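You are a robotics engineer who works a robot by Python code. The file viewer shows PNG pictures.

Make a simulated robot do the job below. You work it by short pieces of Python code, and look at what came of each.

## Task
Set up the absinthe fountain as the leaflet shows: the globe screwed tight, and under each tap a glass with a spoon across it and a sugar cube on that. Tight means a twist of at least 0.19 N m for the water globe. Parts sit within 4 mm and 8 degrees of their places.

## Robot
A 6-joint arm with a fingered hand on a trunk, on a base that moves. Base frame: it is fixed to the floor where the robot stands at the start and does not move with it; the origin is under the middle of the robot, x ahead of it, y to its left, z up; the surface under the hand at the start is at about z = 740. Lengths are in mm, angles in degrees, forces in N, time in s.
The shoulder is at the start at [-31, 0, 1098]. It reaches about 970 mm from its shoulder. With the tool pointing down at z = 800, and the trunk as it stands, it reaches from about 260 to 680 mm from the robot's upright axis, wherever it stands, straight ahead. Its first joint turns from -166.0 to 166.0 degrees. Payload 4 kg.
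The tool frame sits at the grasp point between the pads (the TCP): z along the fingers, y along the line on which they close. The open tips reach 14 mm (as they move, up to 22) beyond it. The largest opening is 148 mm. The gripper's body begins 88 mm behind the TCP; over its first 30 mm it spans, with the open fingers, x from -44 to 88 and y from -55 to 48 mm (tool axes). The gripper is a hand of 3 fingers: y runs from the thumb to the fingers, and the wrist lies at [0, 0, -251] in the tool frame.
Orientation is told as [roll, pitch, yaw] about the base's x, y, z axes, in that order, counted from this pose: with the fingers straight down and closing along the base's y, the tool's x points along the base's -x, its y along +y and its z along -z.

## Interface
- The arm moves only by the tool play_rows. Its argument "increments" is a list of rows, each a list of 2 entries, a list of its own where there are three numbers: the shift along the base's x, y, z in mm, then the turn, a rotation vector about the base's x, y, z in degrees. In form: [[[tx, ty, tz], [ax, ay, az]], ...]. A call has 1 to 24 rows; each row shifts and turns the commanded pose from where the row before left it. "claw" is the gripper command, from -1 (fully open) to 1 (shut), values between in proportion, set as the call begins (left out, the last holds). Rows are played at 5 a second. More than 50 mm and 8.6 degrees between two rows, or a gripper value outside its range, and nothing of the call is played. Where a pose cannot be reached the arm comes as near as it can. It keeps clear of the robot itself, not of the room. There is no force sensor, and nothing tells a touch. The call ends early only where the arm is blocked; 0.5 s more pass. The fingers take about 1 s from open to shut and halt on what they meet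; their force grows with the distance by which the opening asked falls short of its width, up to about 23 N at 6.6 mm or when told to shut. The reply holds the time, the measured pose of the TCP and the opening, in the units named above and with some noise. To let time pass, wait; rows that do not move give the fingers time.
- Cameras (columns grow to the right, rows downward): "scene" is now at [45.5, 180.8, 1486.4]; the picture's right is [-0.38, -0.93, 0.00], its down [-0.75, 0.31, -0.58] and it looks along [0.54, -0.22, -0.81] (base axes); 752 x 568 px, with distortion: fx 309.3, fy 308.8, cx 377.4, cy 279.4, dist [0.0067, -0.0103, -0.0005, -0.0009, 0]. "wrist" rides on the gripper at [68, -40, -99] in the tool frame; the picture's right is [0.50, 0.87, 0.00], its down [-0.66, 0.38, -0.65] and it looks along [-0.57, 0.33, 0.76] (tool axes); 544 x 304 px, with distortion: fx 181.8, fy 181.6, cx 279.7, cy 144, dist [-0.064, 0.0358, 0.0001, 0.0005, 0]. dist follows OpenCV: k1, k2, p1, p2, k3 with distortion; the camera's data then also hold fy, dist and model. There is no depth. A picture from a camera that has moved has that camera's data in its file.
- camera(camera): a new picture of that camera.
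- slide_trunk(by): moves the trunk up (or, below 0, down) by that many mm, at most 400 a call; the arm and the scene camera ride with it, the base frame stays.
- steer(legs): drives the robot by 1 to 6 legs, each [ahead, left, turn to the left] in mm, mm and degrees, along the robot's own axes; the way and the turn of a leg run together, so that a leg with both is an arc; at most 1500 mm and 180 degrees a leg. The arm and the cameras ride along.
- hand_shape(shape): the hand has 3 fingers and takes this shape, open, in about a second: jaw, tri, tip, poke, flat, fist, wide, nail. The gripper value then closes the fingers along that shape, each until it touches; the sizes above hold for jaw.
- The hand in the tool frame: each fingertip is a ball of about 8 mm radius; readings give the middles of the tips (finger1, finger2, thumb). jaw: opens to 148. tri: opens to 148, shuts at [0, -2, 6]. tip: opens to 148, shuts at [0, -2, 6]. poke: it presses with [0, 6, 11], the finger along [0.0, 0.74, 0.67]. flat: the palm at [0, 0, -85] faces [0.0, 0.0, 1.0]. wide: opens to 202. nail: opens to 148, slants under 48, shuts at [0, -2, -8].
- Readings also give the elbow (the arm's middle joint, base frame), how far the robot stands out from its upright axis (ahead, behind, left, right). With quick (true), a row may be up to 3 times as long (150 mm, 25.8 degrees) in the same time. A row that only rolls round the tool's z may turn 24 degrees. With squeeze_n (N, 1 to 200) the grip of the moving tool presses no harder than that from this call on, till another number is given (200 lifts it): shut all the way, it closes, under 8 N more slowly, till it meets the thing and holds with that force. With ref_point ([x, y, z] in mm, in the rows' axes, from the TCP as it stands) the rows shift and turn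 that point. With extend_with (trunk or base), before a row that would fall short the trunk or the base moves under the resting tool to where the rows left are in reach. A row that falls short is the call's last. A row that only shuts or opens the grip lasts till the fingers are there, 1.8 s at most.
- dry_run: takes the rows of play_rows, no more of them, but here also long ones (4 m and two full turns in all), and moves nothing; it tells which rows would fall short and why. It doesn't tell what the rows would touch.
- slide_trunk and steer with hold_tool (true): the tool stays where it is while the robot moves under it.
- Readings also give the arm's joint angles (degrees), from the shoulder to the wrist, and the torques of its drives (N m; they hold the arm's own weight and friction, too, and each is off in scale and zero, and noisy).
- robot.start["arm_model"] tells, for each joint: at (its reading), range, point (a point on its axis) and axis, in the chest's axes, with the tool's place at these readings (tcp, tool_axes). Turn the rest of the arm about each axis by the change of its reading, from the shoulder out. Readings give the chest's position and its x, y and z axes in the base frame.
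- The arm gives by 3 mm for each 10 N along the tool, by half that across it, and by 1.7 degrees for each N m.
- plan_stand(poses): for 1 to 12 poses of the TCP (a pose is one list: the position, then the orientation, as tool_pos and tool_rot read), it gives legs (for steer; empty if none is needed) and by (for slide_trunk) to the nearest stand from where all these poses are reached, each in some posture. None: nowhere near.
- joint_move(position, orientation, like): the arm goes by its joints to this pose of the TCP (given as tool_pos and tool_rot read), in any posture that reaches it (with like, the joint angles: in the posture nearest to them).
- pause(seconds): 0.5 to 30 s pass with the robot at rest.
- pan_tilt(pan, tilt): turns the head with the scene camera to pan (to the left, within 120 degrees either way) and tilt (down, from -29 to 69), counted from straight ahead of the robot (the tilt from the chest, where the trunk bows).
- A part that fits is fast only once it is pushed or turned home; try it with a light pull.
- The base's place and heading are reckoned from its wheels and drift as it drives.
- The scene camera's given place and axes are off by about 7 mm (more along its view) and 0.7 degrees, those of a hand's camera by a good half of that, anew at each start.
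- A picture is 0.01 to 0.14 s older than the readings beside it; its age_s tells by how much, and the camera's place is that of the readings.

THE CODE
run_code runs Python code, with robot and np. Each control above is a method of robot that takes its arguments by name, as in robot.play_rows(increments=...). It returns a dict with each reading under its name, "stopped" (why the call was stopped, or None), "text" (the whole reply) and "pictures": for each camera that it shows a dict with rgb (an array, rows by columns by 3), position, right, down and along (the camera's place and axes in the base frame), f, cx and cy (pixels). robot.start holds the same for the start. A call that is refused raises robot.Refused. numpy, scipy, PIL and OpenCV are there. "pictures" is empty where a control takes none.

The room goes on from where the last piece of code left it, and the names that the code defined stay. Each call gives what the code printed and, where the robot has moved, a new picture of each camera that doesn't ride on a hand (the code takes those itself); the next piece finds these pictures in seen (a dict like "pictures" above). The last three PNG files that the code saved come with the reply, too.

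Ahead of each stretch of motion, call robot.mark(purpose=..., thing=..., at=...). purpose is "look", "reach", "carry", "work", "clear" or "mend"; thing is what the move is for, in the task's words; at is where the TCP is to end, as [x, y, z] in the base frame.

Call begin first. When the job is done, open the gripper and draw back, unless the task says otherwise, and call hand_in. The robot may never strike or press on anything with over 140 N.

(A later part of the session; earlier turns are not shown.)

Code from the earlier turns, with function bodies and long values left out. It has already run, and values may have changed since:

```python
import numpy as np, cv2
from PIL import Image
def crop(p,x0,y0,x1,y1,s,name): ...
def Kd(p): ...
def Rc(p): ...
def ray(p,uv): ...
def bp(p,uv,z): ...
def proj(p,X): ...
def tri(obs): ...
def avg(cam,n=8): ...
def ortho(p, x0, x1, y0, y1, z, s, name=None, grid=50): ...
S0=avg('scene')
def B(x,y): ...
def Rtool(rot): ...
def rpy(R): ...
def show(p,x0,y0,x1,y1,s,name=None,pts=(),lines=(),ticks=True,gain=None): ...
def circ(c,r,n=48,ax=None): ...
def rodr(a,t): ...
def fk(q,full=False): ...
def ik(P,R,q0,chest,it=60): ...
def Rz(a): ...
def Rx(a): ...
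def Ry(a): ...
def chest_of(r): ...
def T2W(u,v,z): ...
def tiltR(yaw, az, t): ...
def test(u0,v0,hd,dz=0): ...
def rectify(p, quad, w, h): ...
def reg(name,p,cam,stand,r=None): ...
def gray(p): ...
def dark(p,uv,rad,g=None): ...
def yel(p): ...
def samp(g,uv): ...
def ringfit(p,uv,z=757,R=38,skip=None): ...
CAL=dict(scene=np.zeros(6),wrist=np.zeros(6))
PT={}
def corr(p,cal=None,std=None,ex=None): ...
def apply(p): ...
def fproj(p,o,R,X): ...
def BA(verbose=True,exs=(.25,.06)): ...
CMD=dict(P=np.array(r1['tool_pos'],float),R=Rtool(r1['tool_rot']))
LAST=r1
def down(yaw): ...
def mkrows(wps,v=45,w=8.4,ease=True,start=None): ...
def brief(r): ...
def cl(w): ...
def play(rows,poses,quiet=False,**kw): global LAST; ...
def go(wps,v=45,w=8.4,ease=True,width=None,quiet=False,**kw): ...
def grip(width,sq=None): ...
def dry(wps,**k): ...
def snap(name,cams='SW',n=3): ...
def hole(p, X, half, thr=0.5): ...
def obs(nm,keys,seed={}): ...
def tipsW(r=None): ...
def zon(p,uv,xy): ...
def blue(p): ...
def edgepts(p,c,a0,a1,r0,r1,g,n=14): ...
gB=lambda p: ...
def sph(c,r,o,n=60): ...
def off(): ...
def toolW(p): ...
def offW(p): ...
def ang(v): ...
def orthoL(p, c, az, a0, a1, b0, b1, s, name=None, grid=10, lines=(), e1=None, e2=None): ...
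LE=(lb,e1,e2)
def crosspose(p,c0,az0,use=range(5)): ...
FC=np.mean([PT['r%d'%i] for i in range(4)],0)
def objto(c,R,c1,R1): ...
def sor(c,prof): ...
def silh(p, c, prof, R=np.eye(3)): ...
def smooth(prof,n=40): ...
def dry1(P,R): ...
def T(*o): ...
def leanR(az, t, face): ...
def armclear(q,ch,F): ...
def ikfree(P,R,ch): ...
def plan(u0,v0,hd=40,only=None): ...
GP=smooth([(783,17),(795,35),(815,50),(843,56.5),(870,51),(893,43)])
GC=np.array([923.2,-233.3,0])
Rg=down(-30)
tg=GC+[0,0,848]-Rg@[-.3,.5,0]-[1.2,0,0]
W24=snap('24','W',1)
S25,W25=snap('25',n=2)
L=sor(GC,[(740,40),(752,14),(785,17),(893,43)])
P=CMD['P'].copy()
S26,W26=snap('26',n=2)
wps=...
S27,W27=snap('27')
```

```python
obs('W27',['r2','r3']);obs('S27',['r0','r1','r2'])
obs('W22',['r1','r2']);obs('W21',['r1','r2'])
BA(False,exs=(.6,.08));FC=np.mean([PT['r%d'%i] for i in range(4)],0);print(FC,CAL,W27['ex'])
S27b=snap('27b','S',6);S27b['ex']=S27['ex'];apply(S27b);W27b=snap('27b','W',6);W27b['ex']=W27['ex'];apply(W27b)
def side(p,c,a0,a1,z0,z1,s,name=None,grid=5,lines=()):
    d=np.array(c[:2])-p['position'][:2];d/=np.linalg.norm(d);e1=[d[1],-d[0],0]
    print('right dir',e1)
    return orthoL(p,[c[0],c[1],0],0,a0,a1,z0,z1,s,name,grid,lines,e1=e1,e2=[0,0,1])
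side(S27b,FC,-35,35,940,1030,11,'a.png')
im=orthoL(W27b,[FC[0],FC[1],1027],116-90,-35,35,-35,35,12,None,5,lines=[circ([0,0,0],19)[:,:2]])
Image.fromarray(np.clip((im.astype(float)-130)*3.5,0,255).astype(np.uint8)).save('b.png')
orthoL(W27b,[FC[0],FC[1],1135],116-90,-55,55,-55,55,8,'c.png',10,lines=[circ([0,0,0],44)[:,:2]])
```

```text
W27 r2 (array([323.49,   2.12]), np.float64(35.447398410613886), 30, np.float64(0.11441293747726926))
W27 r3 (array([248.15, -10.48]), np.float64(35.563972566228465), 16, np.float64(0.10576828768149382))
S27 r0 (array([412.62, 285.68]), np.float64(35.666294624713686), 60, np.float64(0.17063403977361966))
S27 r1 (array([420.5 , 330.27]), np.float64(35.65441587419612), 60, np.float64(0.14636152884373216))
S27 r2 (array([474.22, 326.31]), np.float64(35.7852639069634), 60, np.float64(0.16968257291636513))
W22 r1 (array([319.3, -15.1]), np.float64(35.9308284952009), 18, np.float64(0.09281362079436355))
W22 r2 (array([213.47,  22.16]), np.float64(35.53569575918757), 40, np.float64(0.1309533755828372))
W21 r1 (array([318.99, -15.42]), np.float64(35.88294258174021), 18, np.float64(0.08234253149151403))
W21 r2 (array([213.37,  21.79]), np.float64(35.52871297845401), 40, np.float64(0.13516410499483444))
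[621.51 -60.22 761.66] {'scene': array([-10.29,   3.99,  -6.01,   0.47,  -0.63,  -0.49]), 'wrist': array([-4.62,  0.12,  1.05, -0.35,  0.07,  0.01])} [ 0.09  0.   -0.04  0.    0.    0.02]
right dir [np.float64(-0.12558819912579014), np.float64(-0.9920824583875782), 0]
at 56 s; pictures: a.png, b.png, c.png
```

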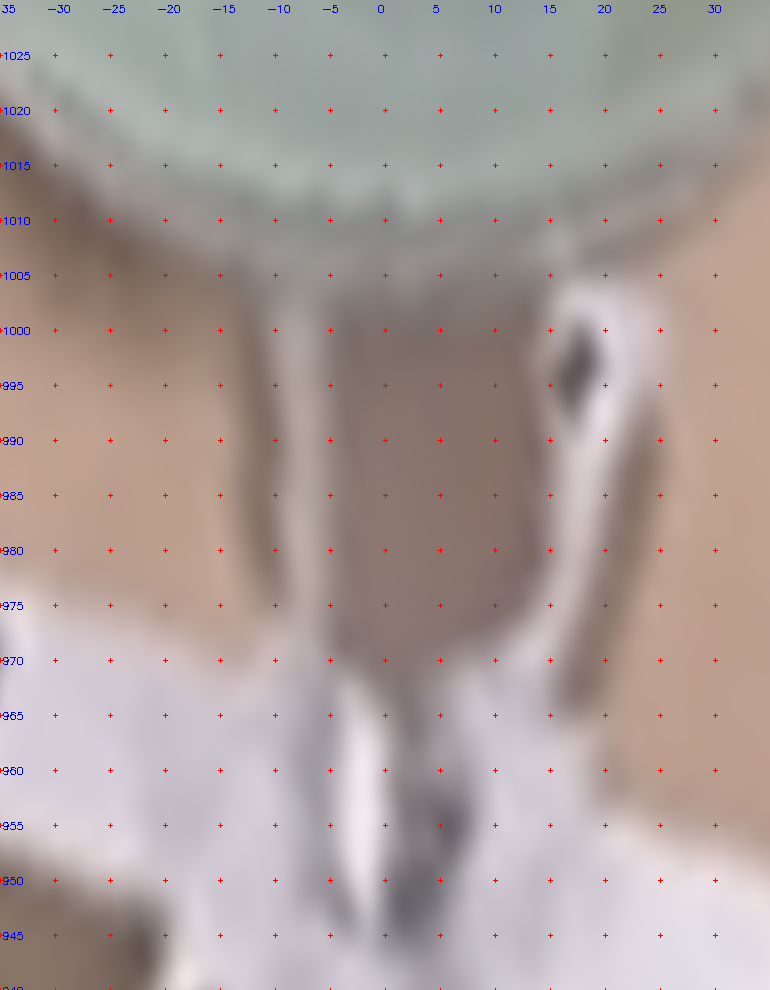

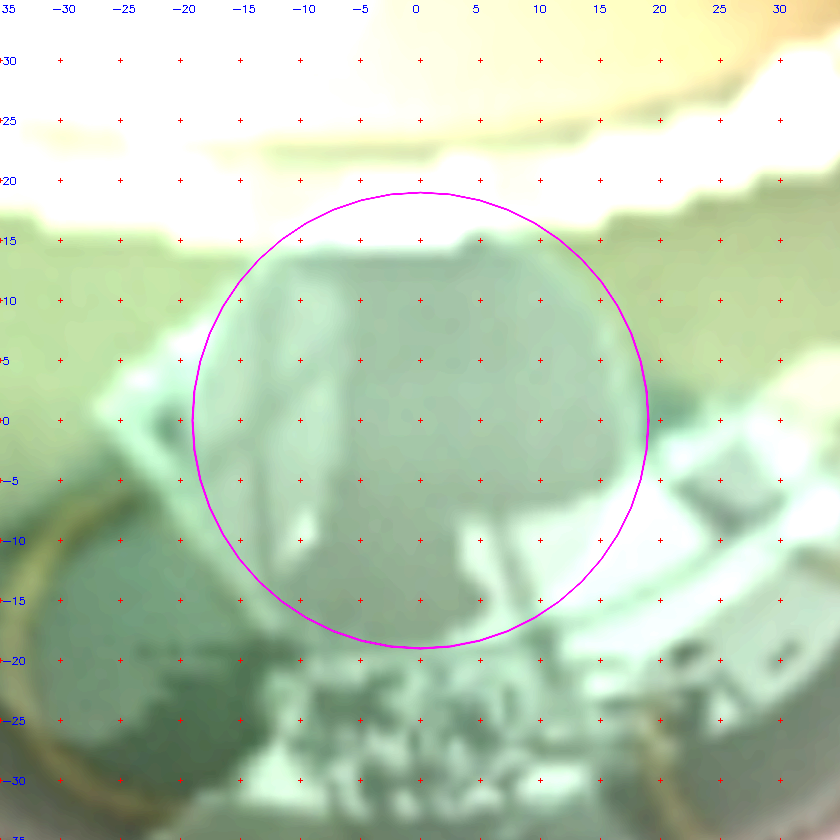

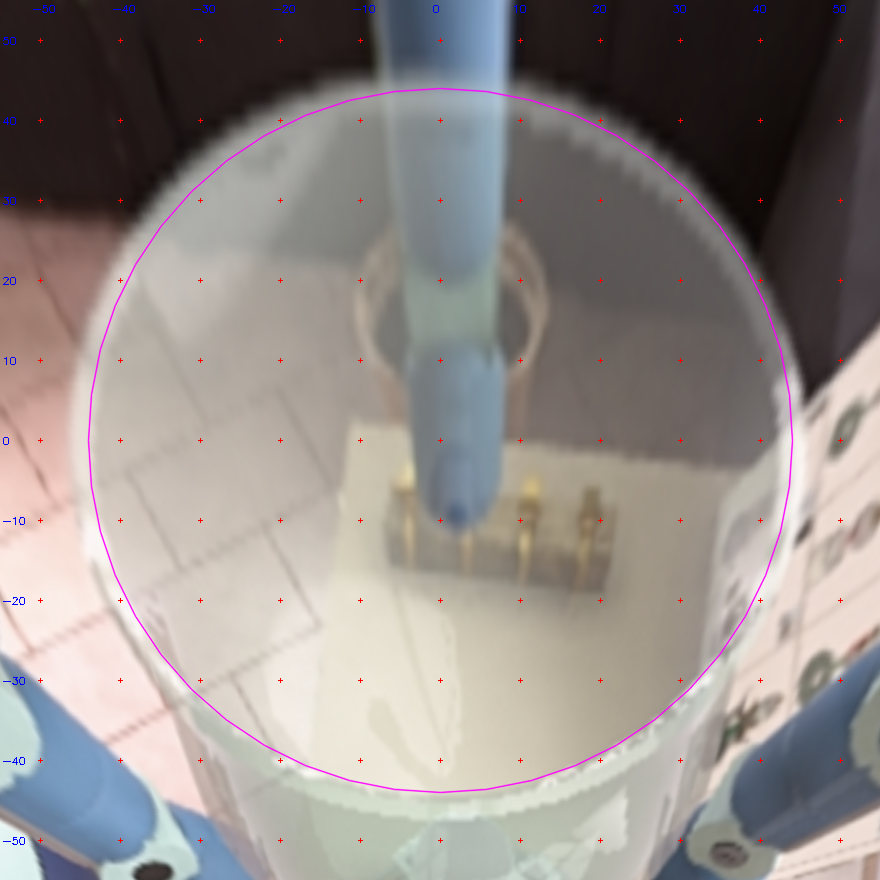

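```python
P=CMD['P']+[.2,.6,0]
go([([P[0],P[1],1080],None,8),([P[0],P[1],1072],None,3)],ease=False)
S28,W28=snap('28',n=3)
print(offW(W28))
side(S28,FC,-35,35,930,1020,10,'a.png')
def rimview(p,name):
    tp_,R_=toolW(p)
    a=orthoL(p,tp_+R_@[0,0,-44.5],0,-55,55,-55,55,6,None,10,lines=[circ([0,0,0],46)[:,:2]],e1=R_@[-.5,-.866,0],e2=R_@[-.866,.5,0])
    Image.fromarray(a).save(name)
rimview(W28,'b.png');rimview(W27b,'c.png')
```

```text
t 57.3 pos [620.8, -58.8, 1072.0] rot [0.1, 0.0, 86.1] err [0.32 1.74 0.  ] [0.01 0.1  0.1 ] w 105.4  
  tips [[53.5, 29.7, 6.4], [-51.5, 29.5, 6.0], [-0.2, -61.3, 5.8]] q [18.8, 4.3, 0.0, 105.8, 3.2, 61.6, -160.4] tau [0.72, -14.4, -0.71, -8.02, -0.09, -0.04, 0.02]
[ 2.89  0.61 -0.75]
right dir [np.float64(-0.12578303629977408), np.float64(-0.9920577744159912), 0]
at 57 s; pictures: scene, a.png, b.png, c.png
```

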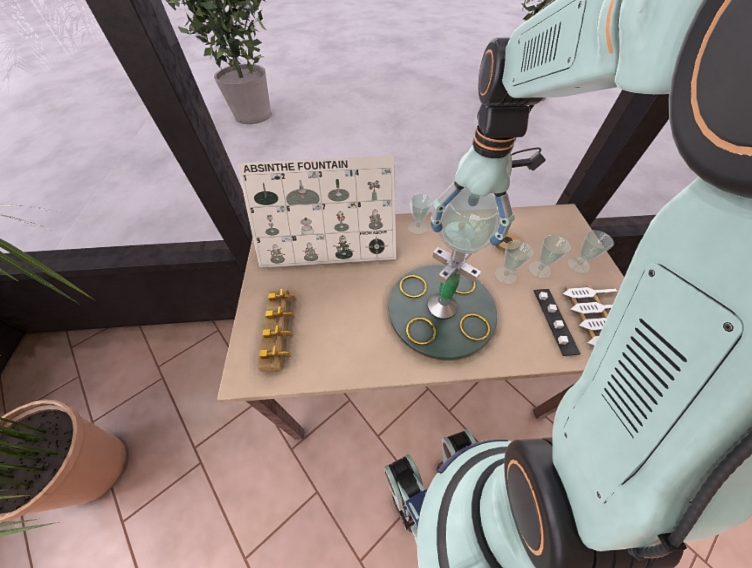

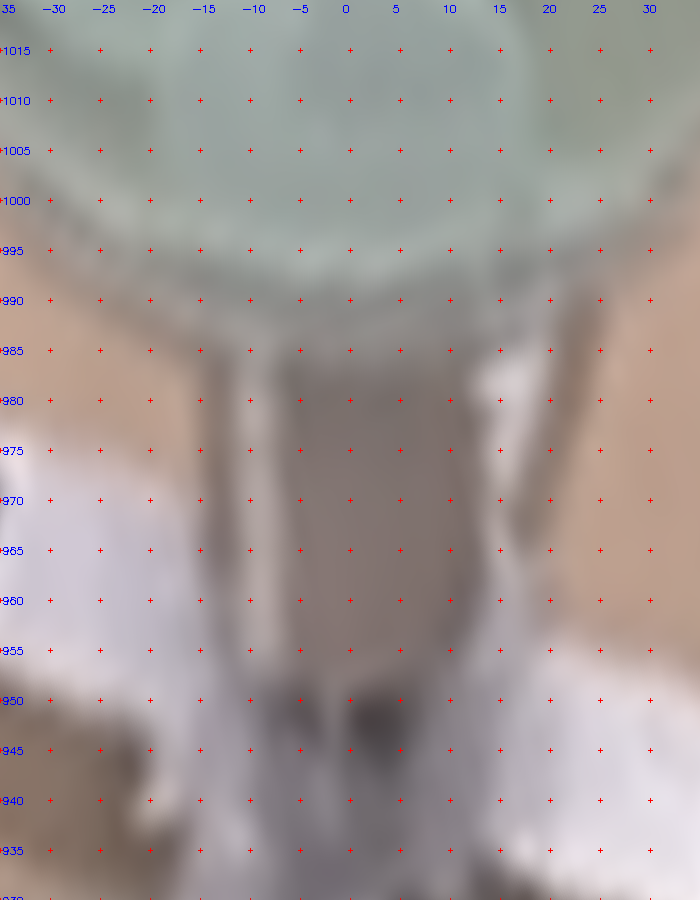

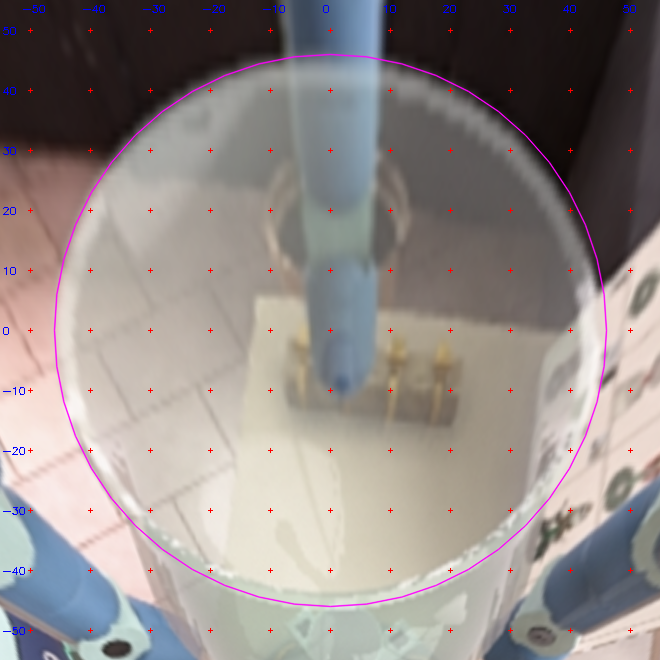

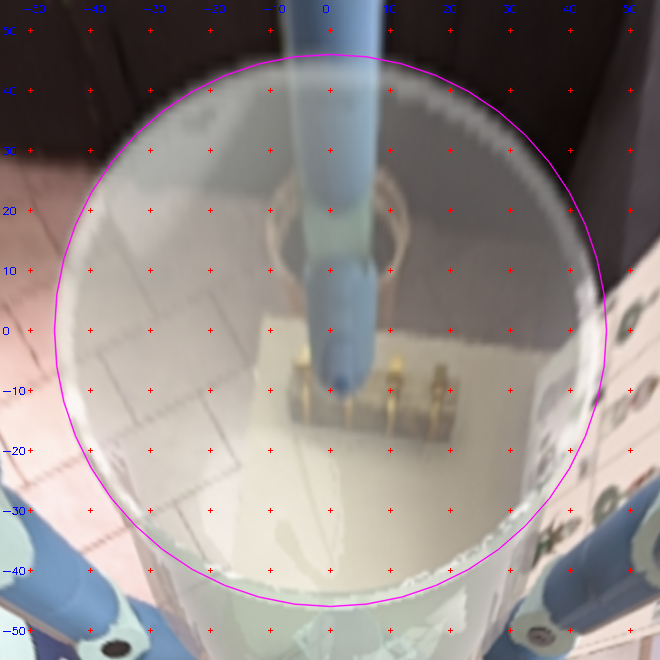

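```python
def rimgauge(p):
    g=gray(p);out=[]
    for x,y0,y1 in ((255,215,235),(315,215,235)):
        v=g[y0:y1,x-3:x+4].mean(1);d=np.abs(np.gradient(v));i=np.argmax(d);w=np.clip(d-.4*d[i],0,None)*(np.abs(np.arange(len(d))-i)<3);out.append(y0+(w@np.arange(len(d)))/w.sum())
    return np.array(out)
def fkW(r=None):
    r=r or LAST;cp,cR=chest_of(r);return cp+cR@fk(np.array(r['joint angles']))[0]
print(rimgauge(W27b),rimgauge(W28),fkW())
go([([P[0],P[1]-.4,1066.5],None,3)],ease=False)
S29,W29=snap('29',n=2);print(rimgauge(W29),offW(W29),fkW())
side(S29,FC,-35,35,930,1020,10,'a.png')
```

```text
[225.09 225.86] [225.06 225.88] [ 621.53  -58.82 1072.27]
t 58.0 pos [622.7, -60.1, 1067.2] rot [0.1, 0.0, 86.1] err [2.22 0.84 0.7 ] [0.01 0.1  0.1 ] w 105.4  
  tips [[53.5, 29.7, 6.4], [-51.5, 29.5, 6.0], [-0.2, -61.3, 5.8]] q [18.7, 4.7, 0.0, 106.2, 3.2, 60.8, -160.5] tau [1.45, -13.73, -0.25, -7.47, -0.12, -0.07, -0.14]
[225.01 225.88] [2.37 0.89 1.24] [ 621.98  -58.25 1066.97]
right dir [np.float64(-0.12578281769175179), np.float64(-0.9920578021332848), 0]
at 58 s; pictures: scene, a.png
```

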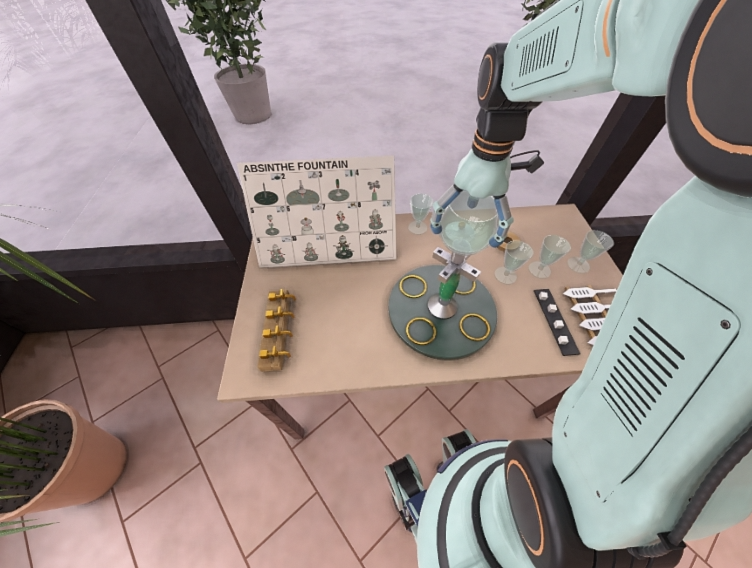

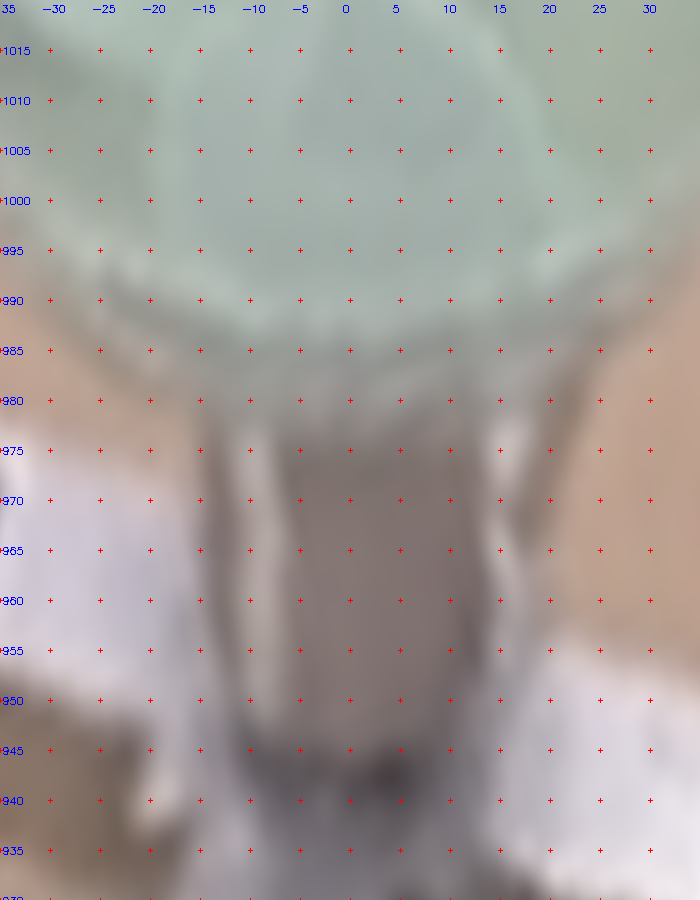

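```python
go([([P[0],P[1]-.4,1063.3],None,3)],ease=False)
S30,W30=snap('30',n=2);print(rimgauge(W30),offW(W30),fkW())
side(S30,FC,-35,35,930,1020,10,'a.png')
def zshift(pa,pb,z0=975,z1=1005):
    out=[]
    for p in(pa,pb):
        d=FC[:2]-p['position'][:2];d/=np.linalg.norm(d)
        im=orthoL(p,[FC[0],FC[1],0],0,-6,10,z0,z1,10,None,0,e1=[d[1],-d[0],0],e2=[0,0,1]).astype(float)
        v=(im[...,1]-im[...,0]).mean(1);m=(v[:30].mean()+v[-30:].mean())/2;out.append(z1-np.sum(v>m)/10)
    return out
print(zshift(S28,S29,965,1000),zshift(S29,S30,965,1000))
```

```text
t 58.6 pos [621.3, -59.3, 1062.9] rot [0.1, -0.1, 86.1] err [ 0.82  1.64 -0.4 ] [0.11 0.09 0.1 ] w 105.5  
  tips [[52.8, 30.7, 6.4], [-52.1, 31.1, 5.8], [-0.2, -61.3, 5.8]] q [18.8, 4.8, 0.0, 106.8, 3.3, 60.1, -160.6] tau [1.95, -13.86, -0.65, -7.65, -0.49, -0.08, 0.02]
[225.15 226.13] [2.32 1.22 0.31] [ 620.96  -58.84 1062.94]
right dir [np.float64(-0.1265322743380346), np.float64(-0.9919624909999593), 0]
[np.float64(988.1), np.float64(982.5)] [np.float64(982.5), np.float64(979.0)]
at 59 s; pictures: scene, a.png
```

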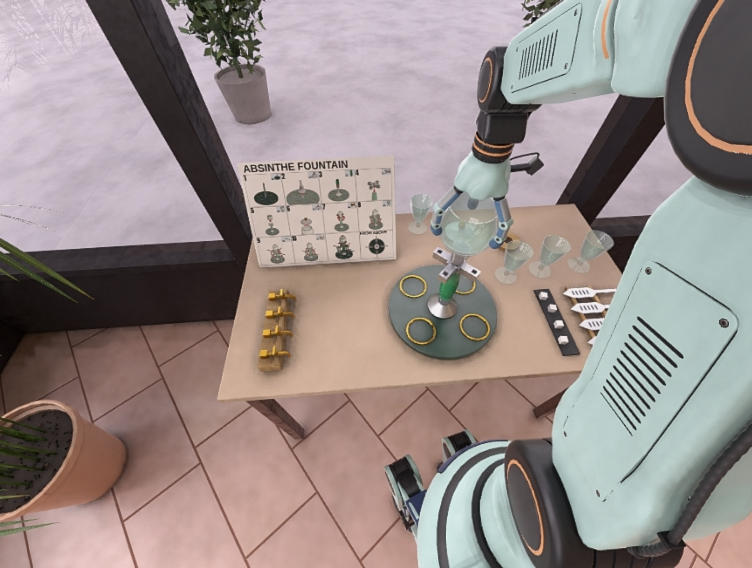

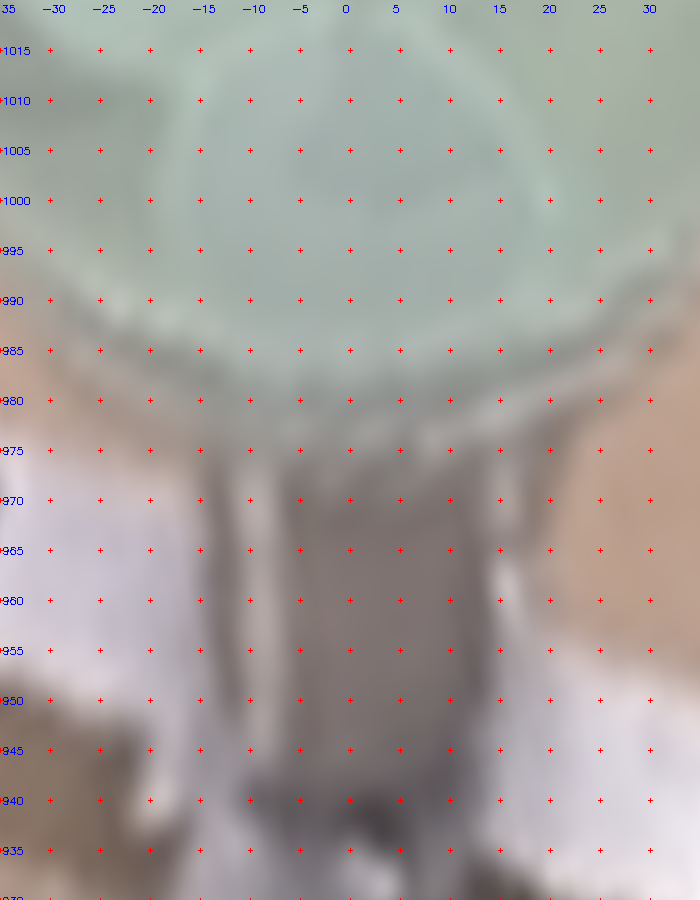

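```python
robot.mark(purpose='work',thing='water globe: screw tight',at=[FC[0],FC[1],1059])
def yawnow(): return rpy(CMD['R'])[2]
def screw(d,dz=0,dy=0,w=8.4,**kw):
    n=int(np.ceil(abs(d)/w));P0=CMD['P'].copy();R0=CMD['R'].copy()
    return go([(P0+np.array([0,dy,dz])*(i+1)/n,Rz(d*(i+1)/n)@R0) for i in range(n)],ease=False,w=abs(d)/n+1e-6,**kw)
screw(-58,-2,.6,squeeze_n=4)
S31,W31=snap('31',n=2);print(rimgauge(W31),offW(W31),fkW(),zshift(S30,S31,965,1000))
side(S31,FC,-35,35,930,1020,8,'a.png')
show(W31,110,0,460,290,3,'b.png')
```

```text
t 60.3 pos [621.7, -59.6, 1062.5] rot [-0.1, -0.2, 28.2] err [1.22 0.74 1.2 ] [ 0.01 -0.22  0.2 ] w 106.6  
  tips [[52.8, 30.7, 6.4], [-52.1, 31.1, 5.8], [0.1, -62.1, 6.2]] q [18.8, 4.7, 0.0, 107.1, 3.3, 59.7, -102.7] tau [0.91, -12.05, -0.25, -7.09, 0.01, 0.18, 0.01]
[217.36 219.89] [ 1.87 -0.94  1.04] [ 620.81  -59.38 1062.05] [np.float64(979.0), np.float64(976.1)]
right dir [np.float64(-0.12552226141243736), np.float64(-0.9920908032483255), 0]
at 60 s; pictures: scene, a.png, b.png
```

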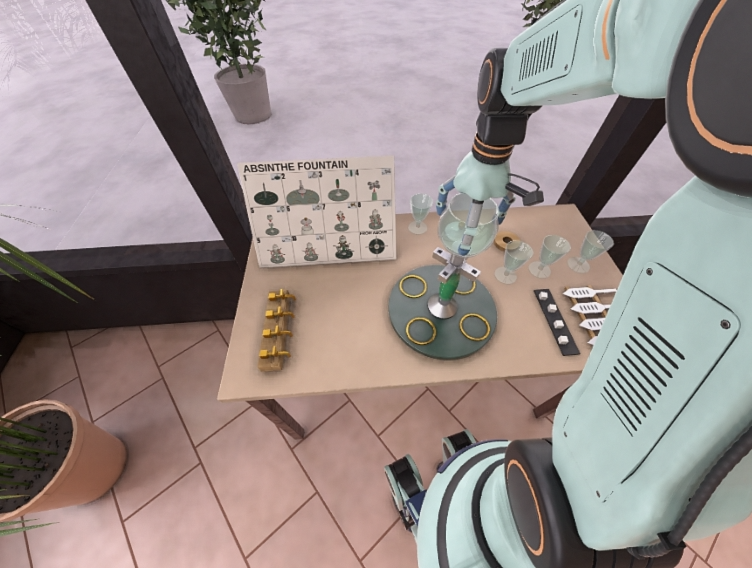

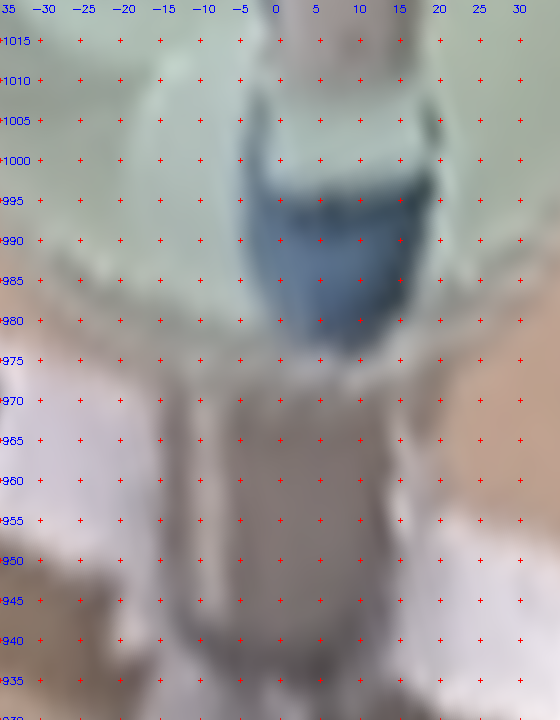

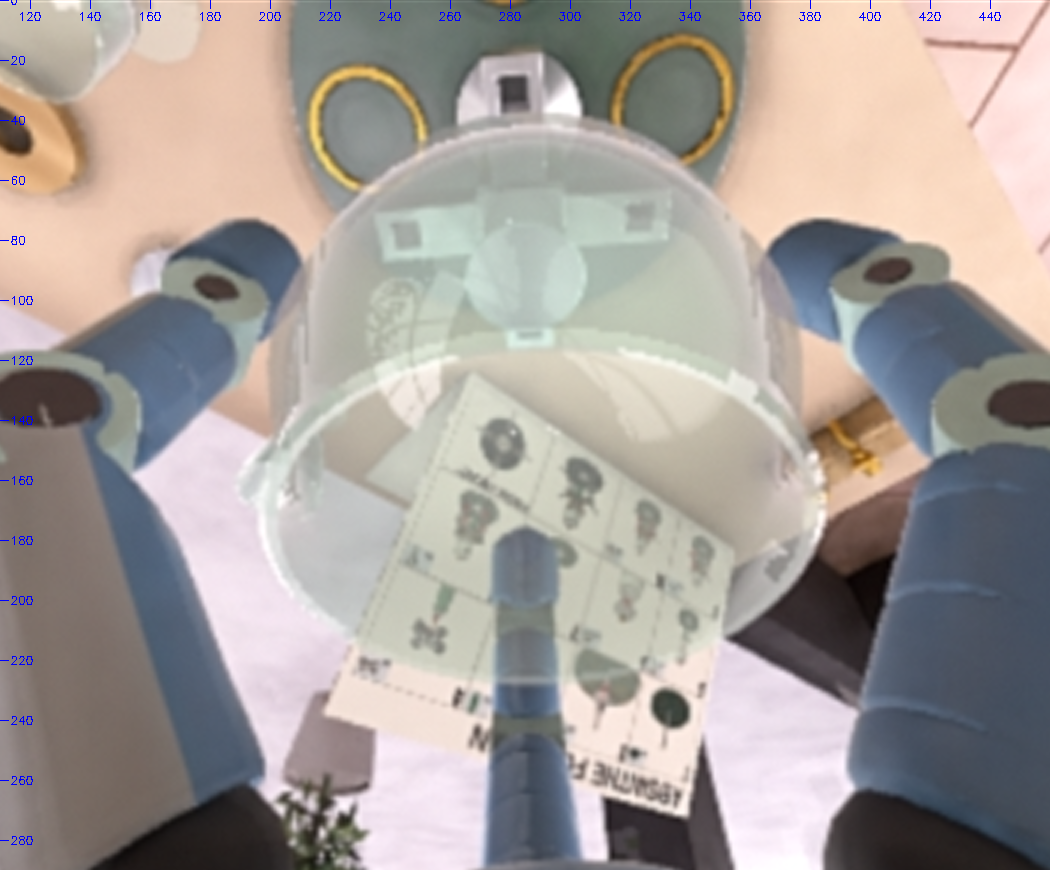

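```python
for i in range(4):
    r=screw(-67,-.4)
    if r['joint torques'][6]>.2: break
S32,W32=snap('32',n=2);print(rimgauge(W32),offW(W32),fkW(),zshift(S30,S32,965,1000))
side(S32,FC,-35,35,930,1020,8,'a.png')
show(W32,110,0,460,290,3,'b.png')
```

```text
t 62.2 pos [621.7, -60.2, 1061.9] rot [-0.1, -0.1, -38.9] err [1.22 0.14 1.  ] [-0.14 -0.01  0.1 ] w 105.7  
  tips [[52.8, 30.7, 6.4], [-52.3, 30.0, 5.8], [0.1, -62.1, 6.2]] q [18.6, 4.8, 0.0, 107.0, 2.9, 59.8, -35.3] tau [0.08, -12.42, -0.66, -6.85, 0.47, 0.04, -0.04]
t 64.1 pos [621.2, -60.4, 1061.7] rot [-0.2, -0.3, -106.0] err [ 0.72 -0.06  1.2 ] [-0.23  0.27 -0.  ] w 106.7  
  tips [[53.1, 29.9, 6.1], [-53.5, 30.5, 5.9], [0.1, -62.1, 6.2]] q [18.7, 5.0, 0.0, 106.8, 3.2, 60.1, 31.7] tau [0.16, -13.38, -0.39, -7.15, 0.78, -0.5, -0.05]
t 66.1 pos [620.9, -59.9, 1062.1] rot [-0.1, -0.2, -173.1] err [0.42 0.44 2.  ] [ 0.08  0.21 -0.1 ] w 107.0  
  tips [[53.0, 30.6, 6.3], [-53.4, 31.5, 6.1], [0.1, -62.1, 6.2]] q [18.8, 5.0, 0.0, 106.9, 3.4, 60.1, 98.5] tau [0.08, -13.04, -0.6, -7.69, 0.28, -0.65, -0.1]
t 68.2 pos [621.4, -59.7, 1061.2] rot [0.3, -0.1, 119.8] err [0.92 0.64 1.5 ] [-0.06  0.31 -0.2 ] w 107.8  
  tips [[52.9, 32.0, 6.2], [-53.4, 31.5, 6.1], [0.4, -61.6, 7.5]] q [18.8, 5.0, 0.0, 106.8, 3.5, 60.1, 165.6] tau [1.24, -13.06, -0.22, -7.74, -0.02, -0.6, -0.09]
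[225.54 225.37] [2.04 2.08 1.93] [ 620.37  -58.79 1061.51] [np.float64(979.0), np.float64(976.9)]
right dir [np.float64(-0.12497598948822239), np.float64(-0.9921597663942233), 0]
at 68 s; pictures: scene, a.png, b.png
```

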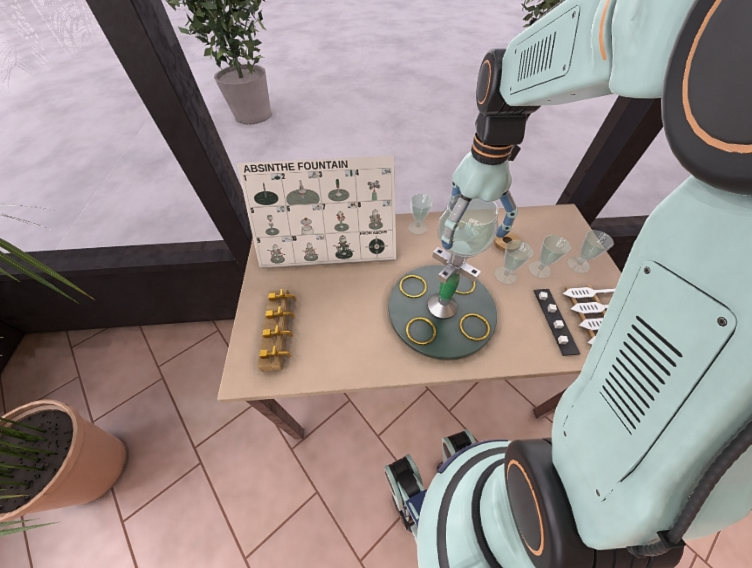

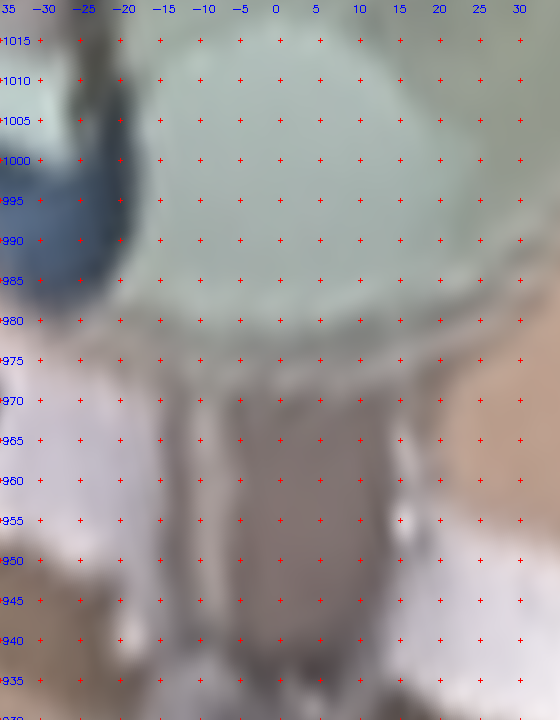

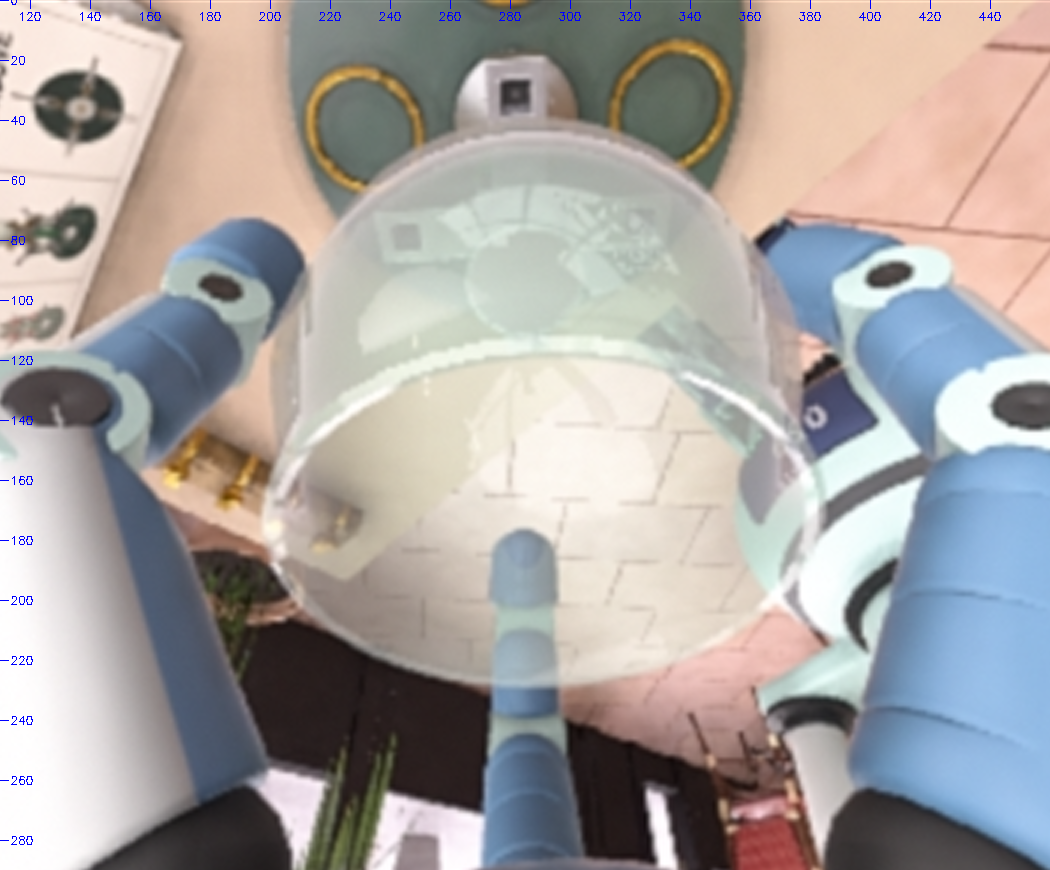

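```python
def roll(d,**kw):
    n=int(np.ceil(abs(d)/23.5));wt=np.ones(n+1);wt[0]=wt[-1]=.5;a=wt/wt.sum()*d
    ax_=CMD['R'][:,2]*np.sign(CMD['R'][2,2]);rows=[[[0,0,0],list(ax_*x)] for x in a]
    poses=[(CMD['P'].copy(),rodr(ax_,np.radians(x))@CMD['R']) for x in np.cumsum(a)]
    return play(rows,poses,**kw)
grip(126)
roll(326)
S33,W33=snap('33',n=3)
side(S33,FC,-35,35,930,1020,8,'a.png');print(zshift(S30,S33,965,1000),offW(W33),fkW())
orthoL(W33,[FC[0],FC[1],1105],116-90,-55,55,-55,55,7,'c.png',10,lines=[circ([0,0,0],46)[:,:2]])
```

```text
t 69.4 pos [623.1, -59.4, 1060.5] rot [0.2, -0.2, 120.1] err [2.62 0.94 0.8 ] [0.07 0.27 0.1 ] w 124.9  
  tips [[60.4, 35.1, 6.0], [-60.9, 34.6, 5.5], [0.0, -71.0, 6.0]] q [18.8, 5.2, 0.0, 106.7, 3.3, 60.0, 165.5] tau [1.29, -12.92, -0.56, -6.5, -0.02, 0.08, -0.04]
t 72.7 pos [622.0, -59.7, 1061.8] rot [0.1, 0.1, 86.2] err [1.52 0.64 2.1 ] [-0.09  0.11  0.2 ] w 125.0  
  tips [[60.4, 35.1, 6.0], [-60.9, 34.6, 5.5], [0.0, -71.0, 6.0]] q [18.7, 5.1, 0.0, 106.9, 3.2, 59.8, -160.6] tau [1.19, -12.55, -0.1, -6.44, 0.03, 0.1, -0.05]
right dir [np.float64(-0.12549693318682228), np.float64(-0.9920940075218185), 0]
[np.float64(979.0), np.float64(976.7)] [ 2.44 -0.79  0.54] [ 621.32  -58.88 1060.05]
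at 73 s; pictures: scene, a.png, c.png
```

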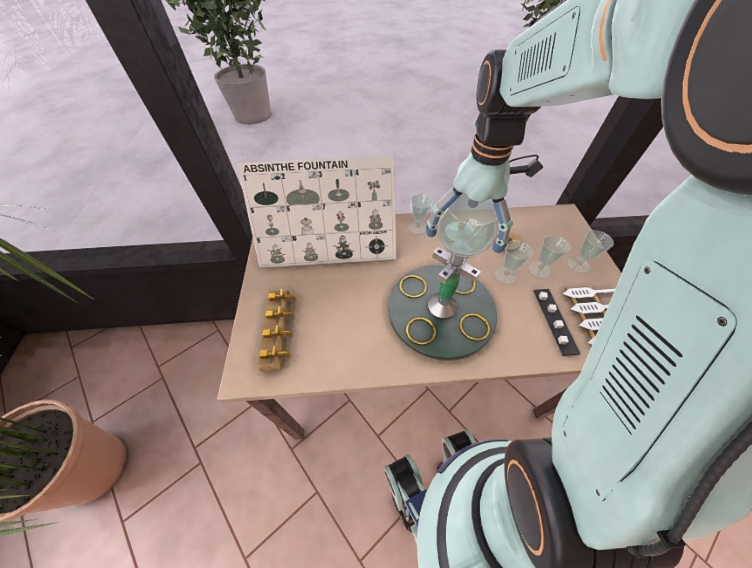

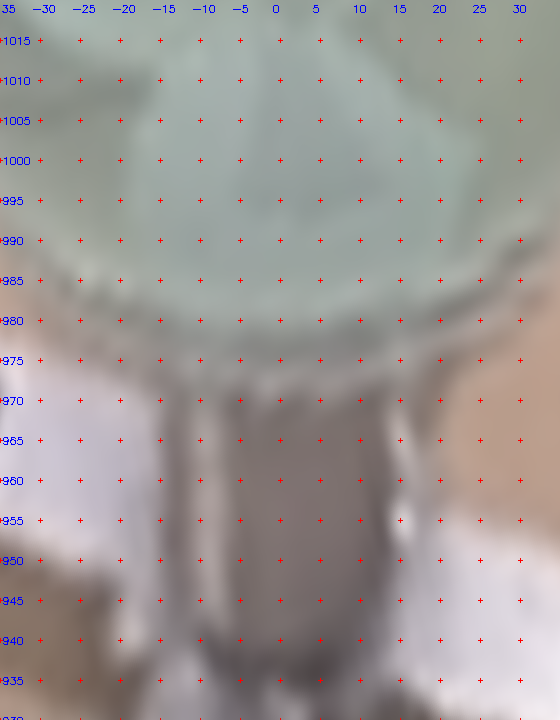

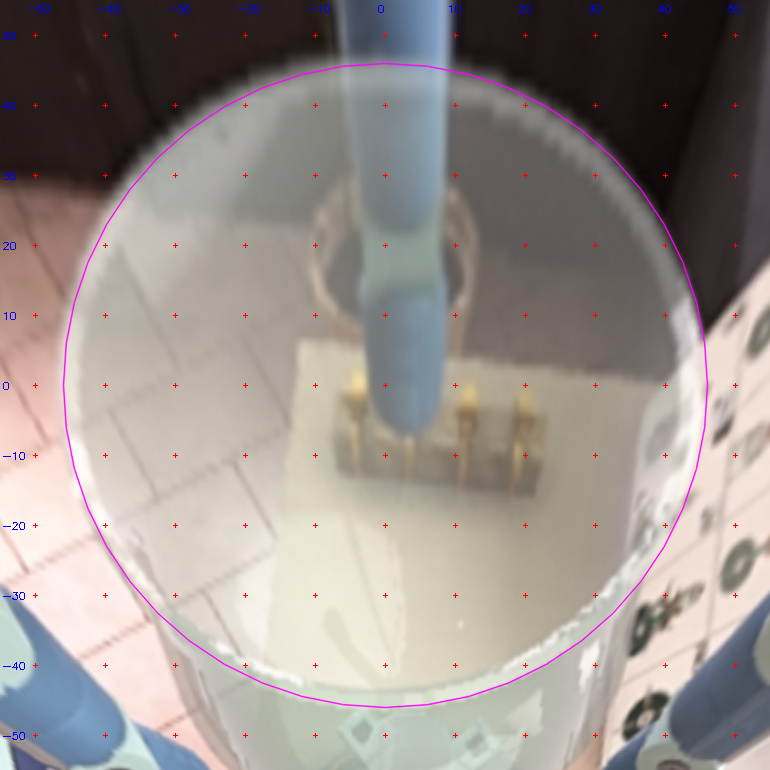

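```python
grip(0,4)
for i in range(7):
    r=screw(-46,-.2)
    if r['joint torques'][6]>.1: break
S34,W34=snap('34',n=2);print(offW(W34),fkW(),zshift(S30,S34,965,1000))
side(S34,FC,-35,35,930,1020,8,'a.png')
show(W34,110,0,460,290,3,'b.png',pts=[PT['r%d'%i] for i in range(4)])
```

```text
t 74.4 pos [621.5, -60.1, 1061.7] rot [0.2, 0.1, 86.0] err [1.02 0.24 2.  ] [-0.09  0.21 -0.  ] w 108.1  
  tips [[54.4, 30.7, 5.6], [-53.0, 29.8, 5.8], [-0.3, -61.3, 5.8]] q [18.8, 5.0, 0.0, 107.0, 3.2, 59.8, -160.4] tau [0.44, -12.88, -0.36, -7.99, -0.05, -0.41, 0.0]
t 75.9 pos [620.6, -59.6, 1060.6] rot [-0.1, 0.2, 40.0] err [0.12 0.74 1.1 ] [-0.21  0.09  0.  ] w 106.9  
  tips [[54.8, 30.0, 5.7], [-51.5, 30.4, 6.1], [0.8, -62.6, 5.7]] q [18.8, 5.0, 0.0, 107.0, 3.2, 59.8, -114.4] tau [0.97, -12.5, -0.81, -7.18, -0.03, -0.2, -0.07]
t 77.4 pos [621.0, -61.5, 1059.6] rot [0.1, -0.1, -5.9] err [ 0.52 -1.16  0.3 ] [ 0.09 -0.11  0.1 ] w 106.8  
  tips [[54.8, 30.0, 5.7], [-51.7, 29.2, 6.9], [0.8, -62.6, 5.7]] q [18.7, 4.9, 0.0, 107.2, 3.3, 59.4, -68.5] tau [0.68, -12.87, -0.39, -7.67, -0.07, -0.64, -0.07]
t 78.9 pos [620.9, -61.4, 1059.4] rot [-0.1, -0.1, -51.9] err [ 0.42 -1.06  0.3 ] [-0.14  0.02  0.1 ] w 106.5  
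  tips [[52.8, 30.0, 5.7], [-54.1, 29.1, 6.2], [0.1, -62.3, 7.1]] q [18.6, 4.9, 0.0, 107.2, 3.0, 59.5, -22.2] tau [1.04, -12.62, -0.79, -7.05, 0.13, -0.18, -0.12]
t 80.6 pos [621.5, -61.4, 1059.2] rot [0.0, -0.3, -97.9] err [ 1.02 -1.06  0.3 ] [-0.3   0.04  0.1 ] w 106.4  
  tips [[53.2, 29.2, 6.1], [-53.7, 30.6, 6.4], [0.1, -62.3, 7.1]] q [18.6, 5.1, 0.0, 107.0, 3.0, 59.7, 23.9] tau [0.67, -12.3, -0.39, -7.18, 0.2, -0.34, -0.02]
t 82.2 pos [621.6, -59.8, 1060.8] rot [0.1, -0.1, -144.1] err [1.12 0.54 2.1 ] [-0.14  0.02 -0.1 ] w 107.8  
  tips [[52.0, 30.1, 5.6], [-54.3, 29.7, 6.3], [0.1, -62.3, 7.1]] q [18.7, 5.0, 0.0, 107.1, 3.1, 59.5, 69.8] tau [1.04, -12.89, -0.39, -6.62, 0.11, 0.0, -0.02]
t 83.8 pos [621.3, -60.0, 1060.8] rot [0.1, -0.1, 170.0] err [0.82 0.34 2.3 ] [-0.08  0.12  0.  ] w 107.6  
  tips [[52.7, 31.0, 6.0], [-53.1, 31.5, 5.8], [-0.4, -60.9, 7.0]] q [18.7, 5.0, 0.0, 107.1, 3.2, 59.6, 115.7] tau [-0.58, -13.56, -0.41, -6.91, 0.5, -0.22, -0.04]
t 85.5 pos [621.0, -60.2, 1059.6] rot [0.1, -0.1, 123.9] err [0.52 0.14 1.3 ] [ 0.03  0.14 -0.1 ] w 107.3  
  tips [[52.7, 31.0, 6.0], [-53.1, 31.5, 5.8], [-0.4, -60.9, 7.0]] q [18.7, 5.0, 0.0, 107.1, 3.3, 59.5, 161.6] tau [-0.01, -12.7, -0.03, -7.95, 0.41, -0.38, 0.0]
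[3.14 1.45 1.25] [ 621.12  -58.84 1059.72] [np.float64(979.0), np.float64(976.5)]
right dir [np.float64(-0.12461264057793345), np.float64(-0.9922054675359306), 0]
at 85 s; pictures: scene, a.png, b.png
```

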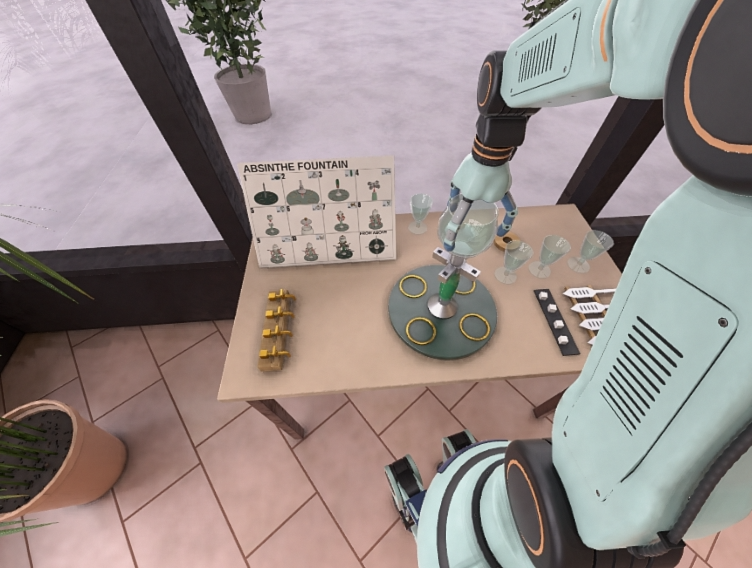

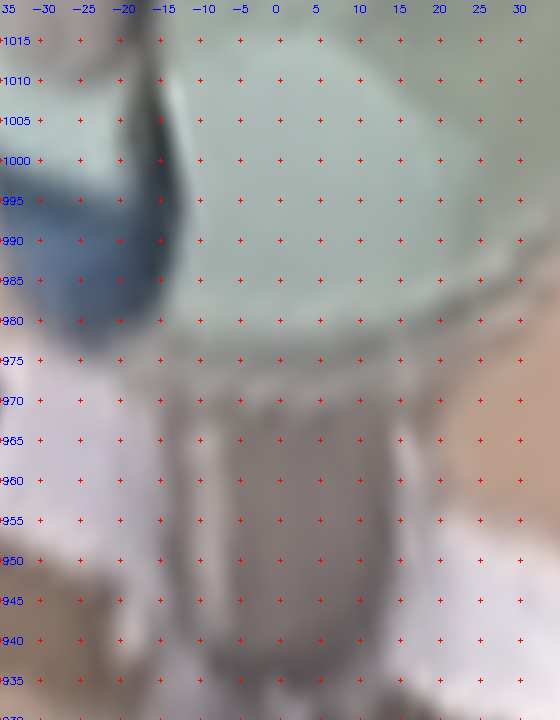

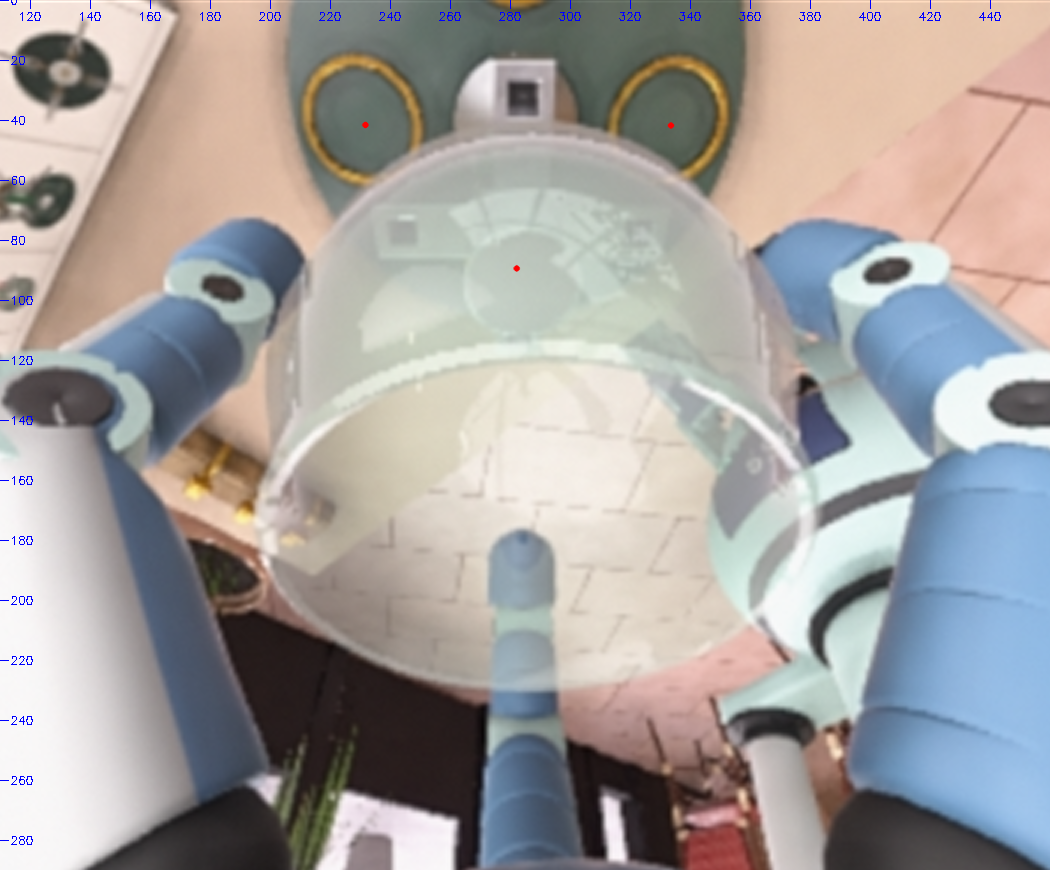

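```python
go([(CMD['P']+[0,0,4],None,2)],ease=False)
S35,W35=snap('35',n=3);print(offW(W35),fkW(),zshift(S34,S35,965,1000),rimgauge(W34),rimgauge(W35))
side(S35,FC,-35,35,930,1020,8,'a.png')
a=orthoL(S0,LE[0],0,-420,-290,80,190,6,None,0,e1=LE[1],e2=LE[2]);b=orthoL(S27b,LE[0],0,-420,-290,80,190,6,None,0,e1=LE[1],e2=LE[2])
Image.fromarray(np.hstack([a,b])).save('b.png')
```

```text
t 86.3 pos [620.9, -60.1, 1062.9] rot [0.0, -0.2, 124.0] err [0.42 0.24 0.6 ] [0.17 0.11 0.  ] w 107.9  
  tips [[54.0, 30.8, 6.8], [-52.9, 30.2, 6.2], [-0.4, -60.9, 7.0]] q [18.7, 4.8, 0.0, 106.9, 3.3, 60.0, 161.6] tau [0.57, -15.58, -0.6, -9.36, 0.34, -0.45, -0.08]
[3.15 1.49 0.96] [ 620.61  -58.75 1062.28] [np.float64(976.5), np.float64(976.5)] [227.67 227.22] [222.53 223.16]
right dir [np.float64(-0.12489926565257059), np.float64(-0.9921694277891496), 0]
at 86 s; pictures: scene, a.png, b.png
```

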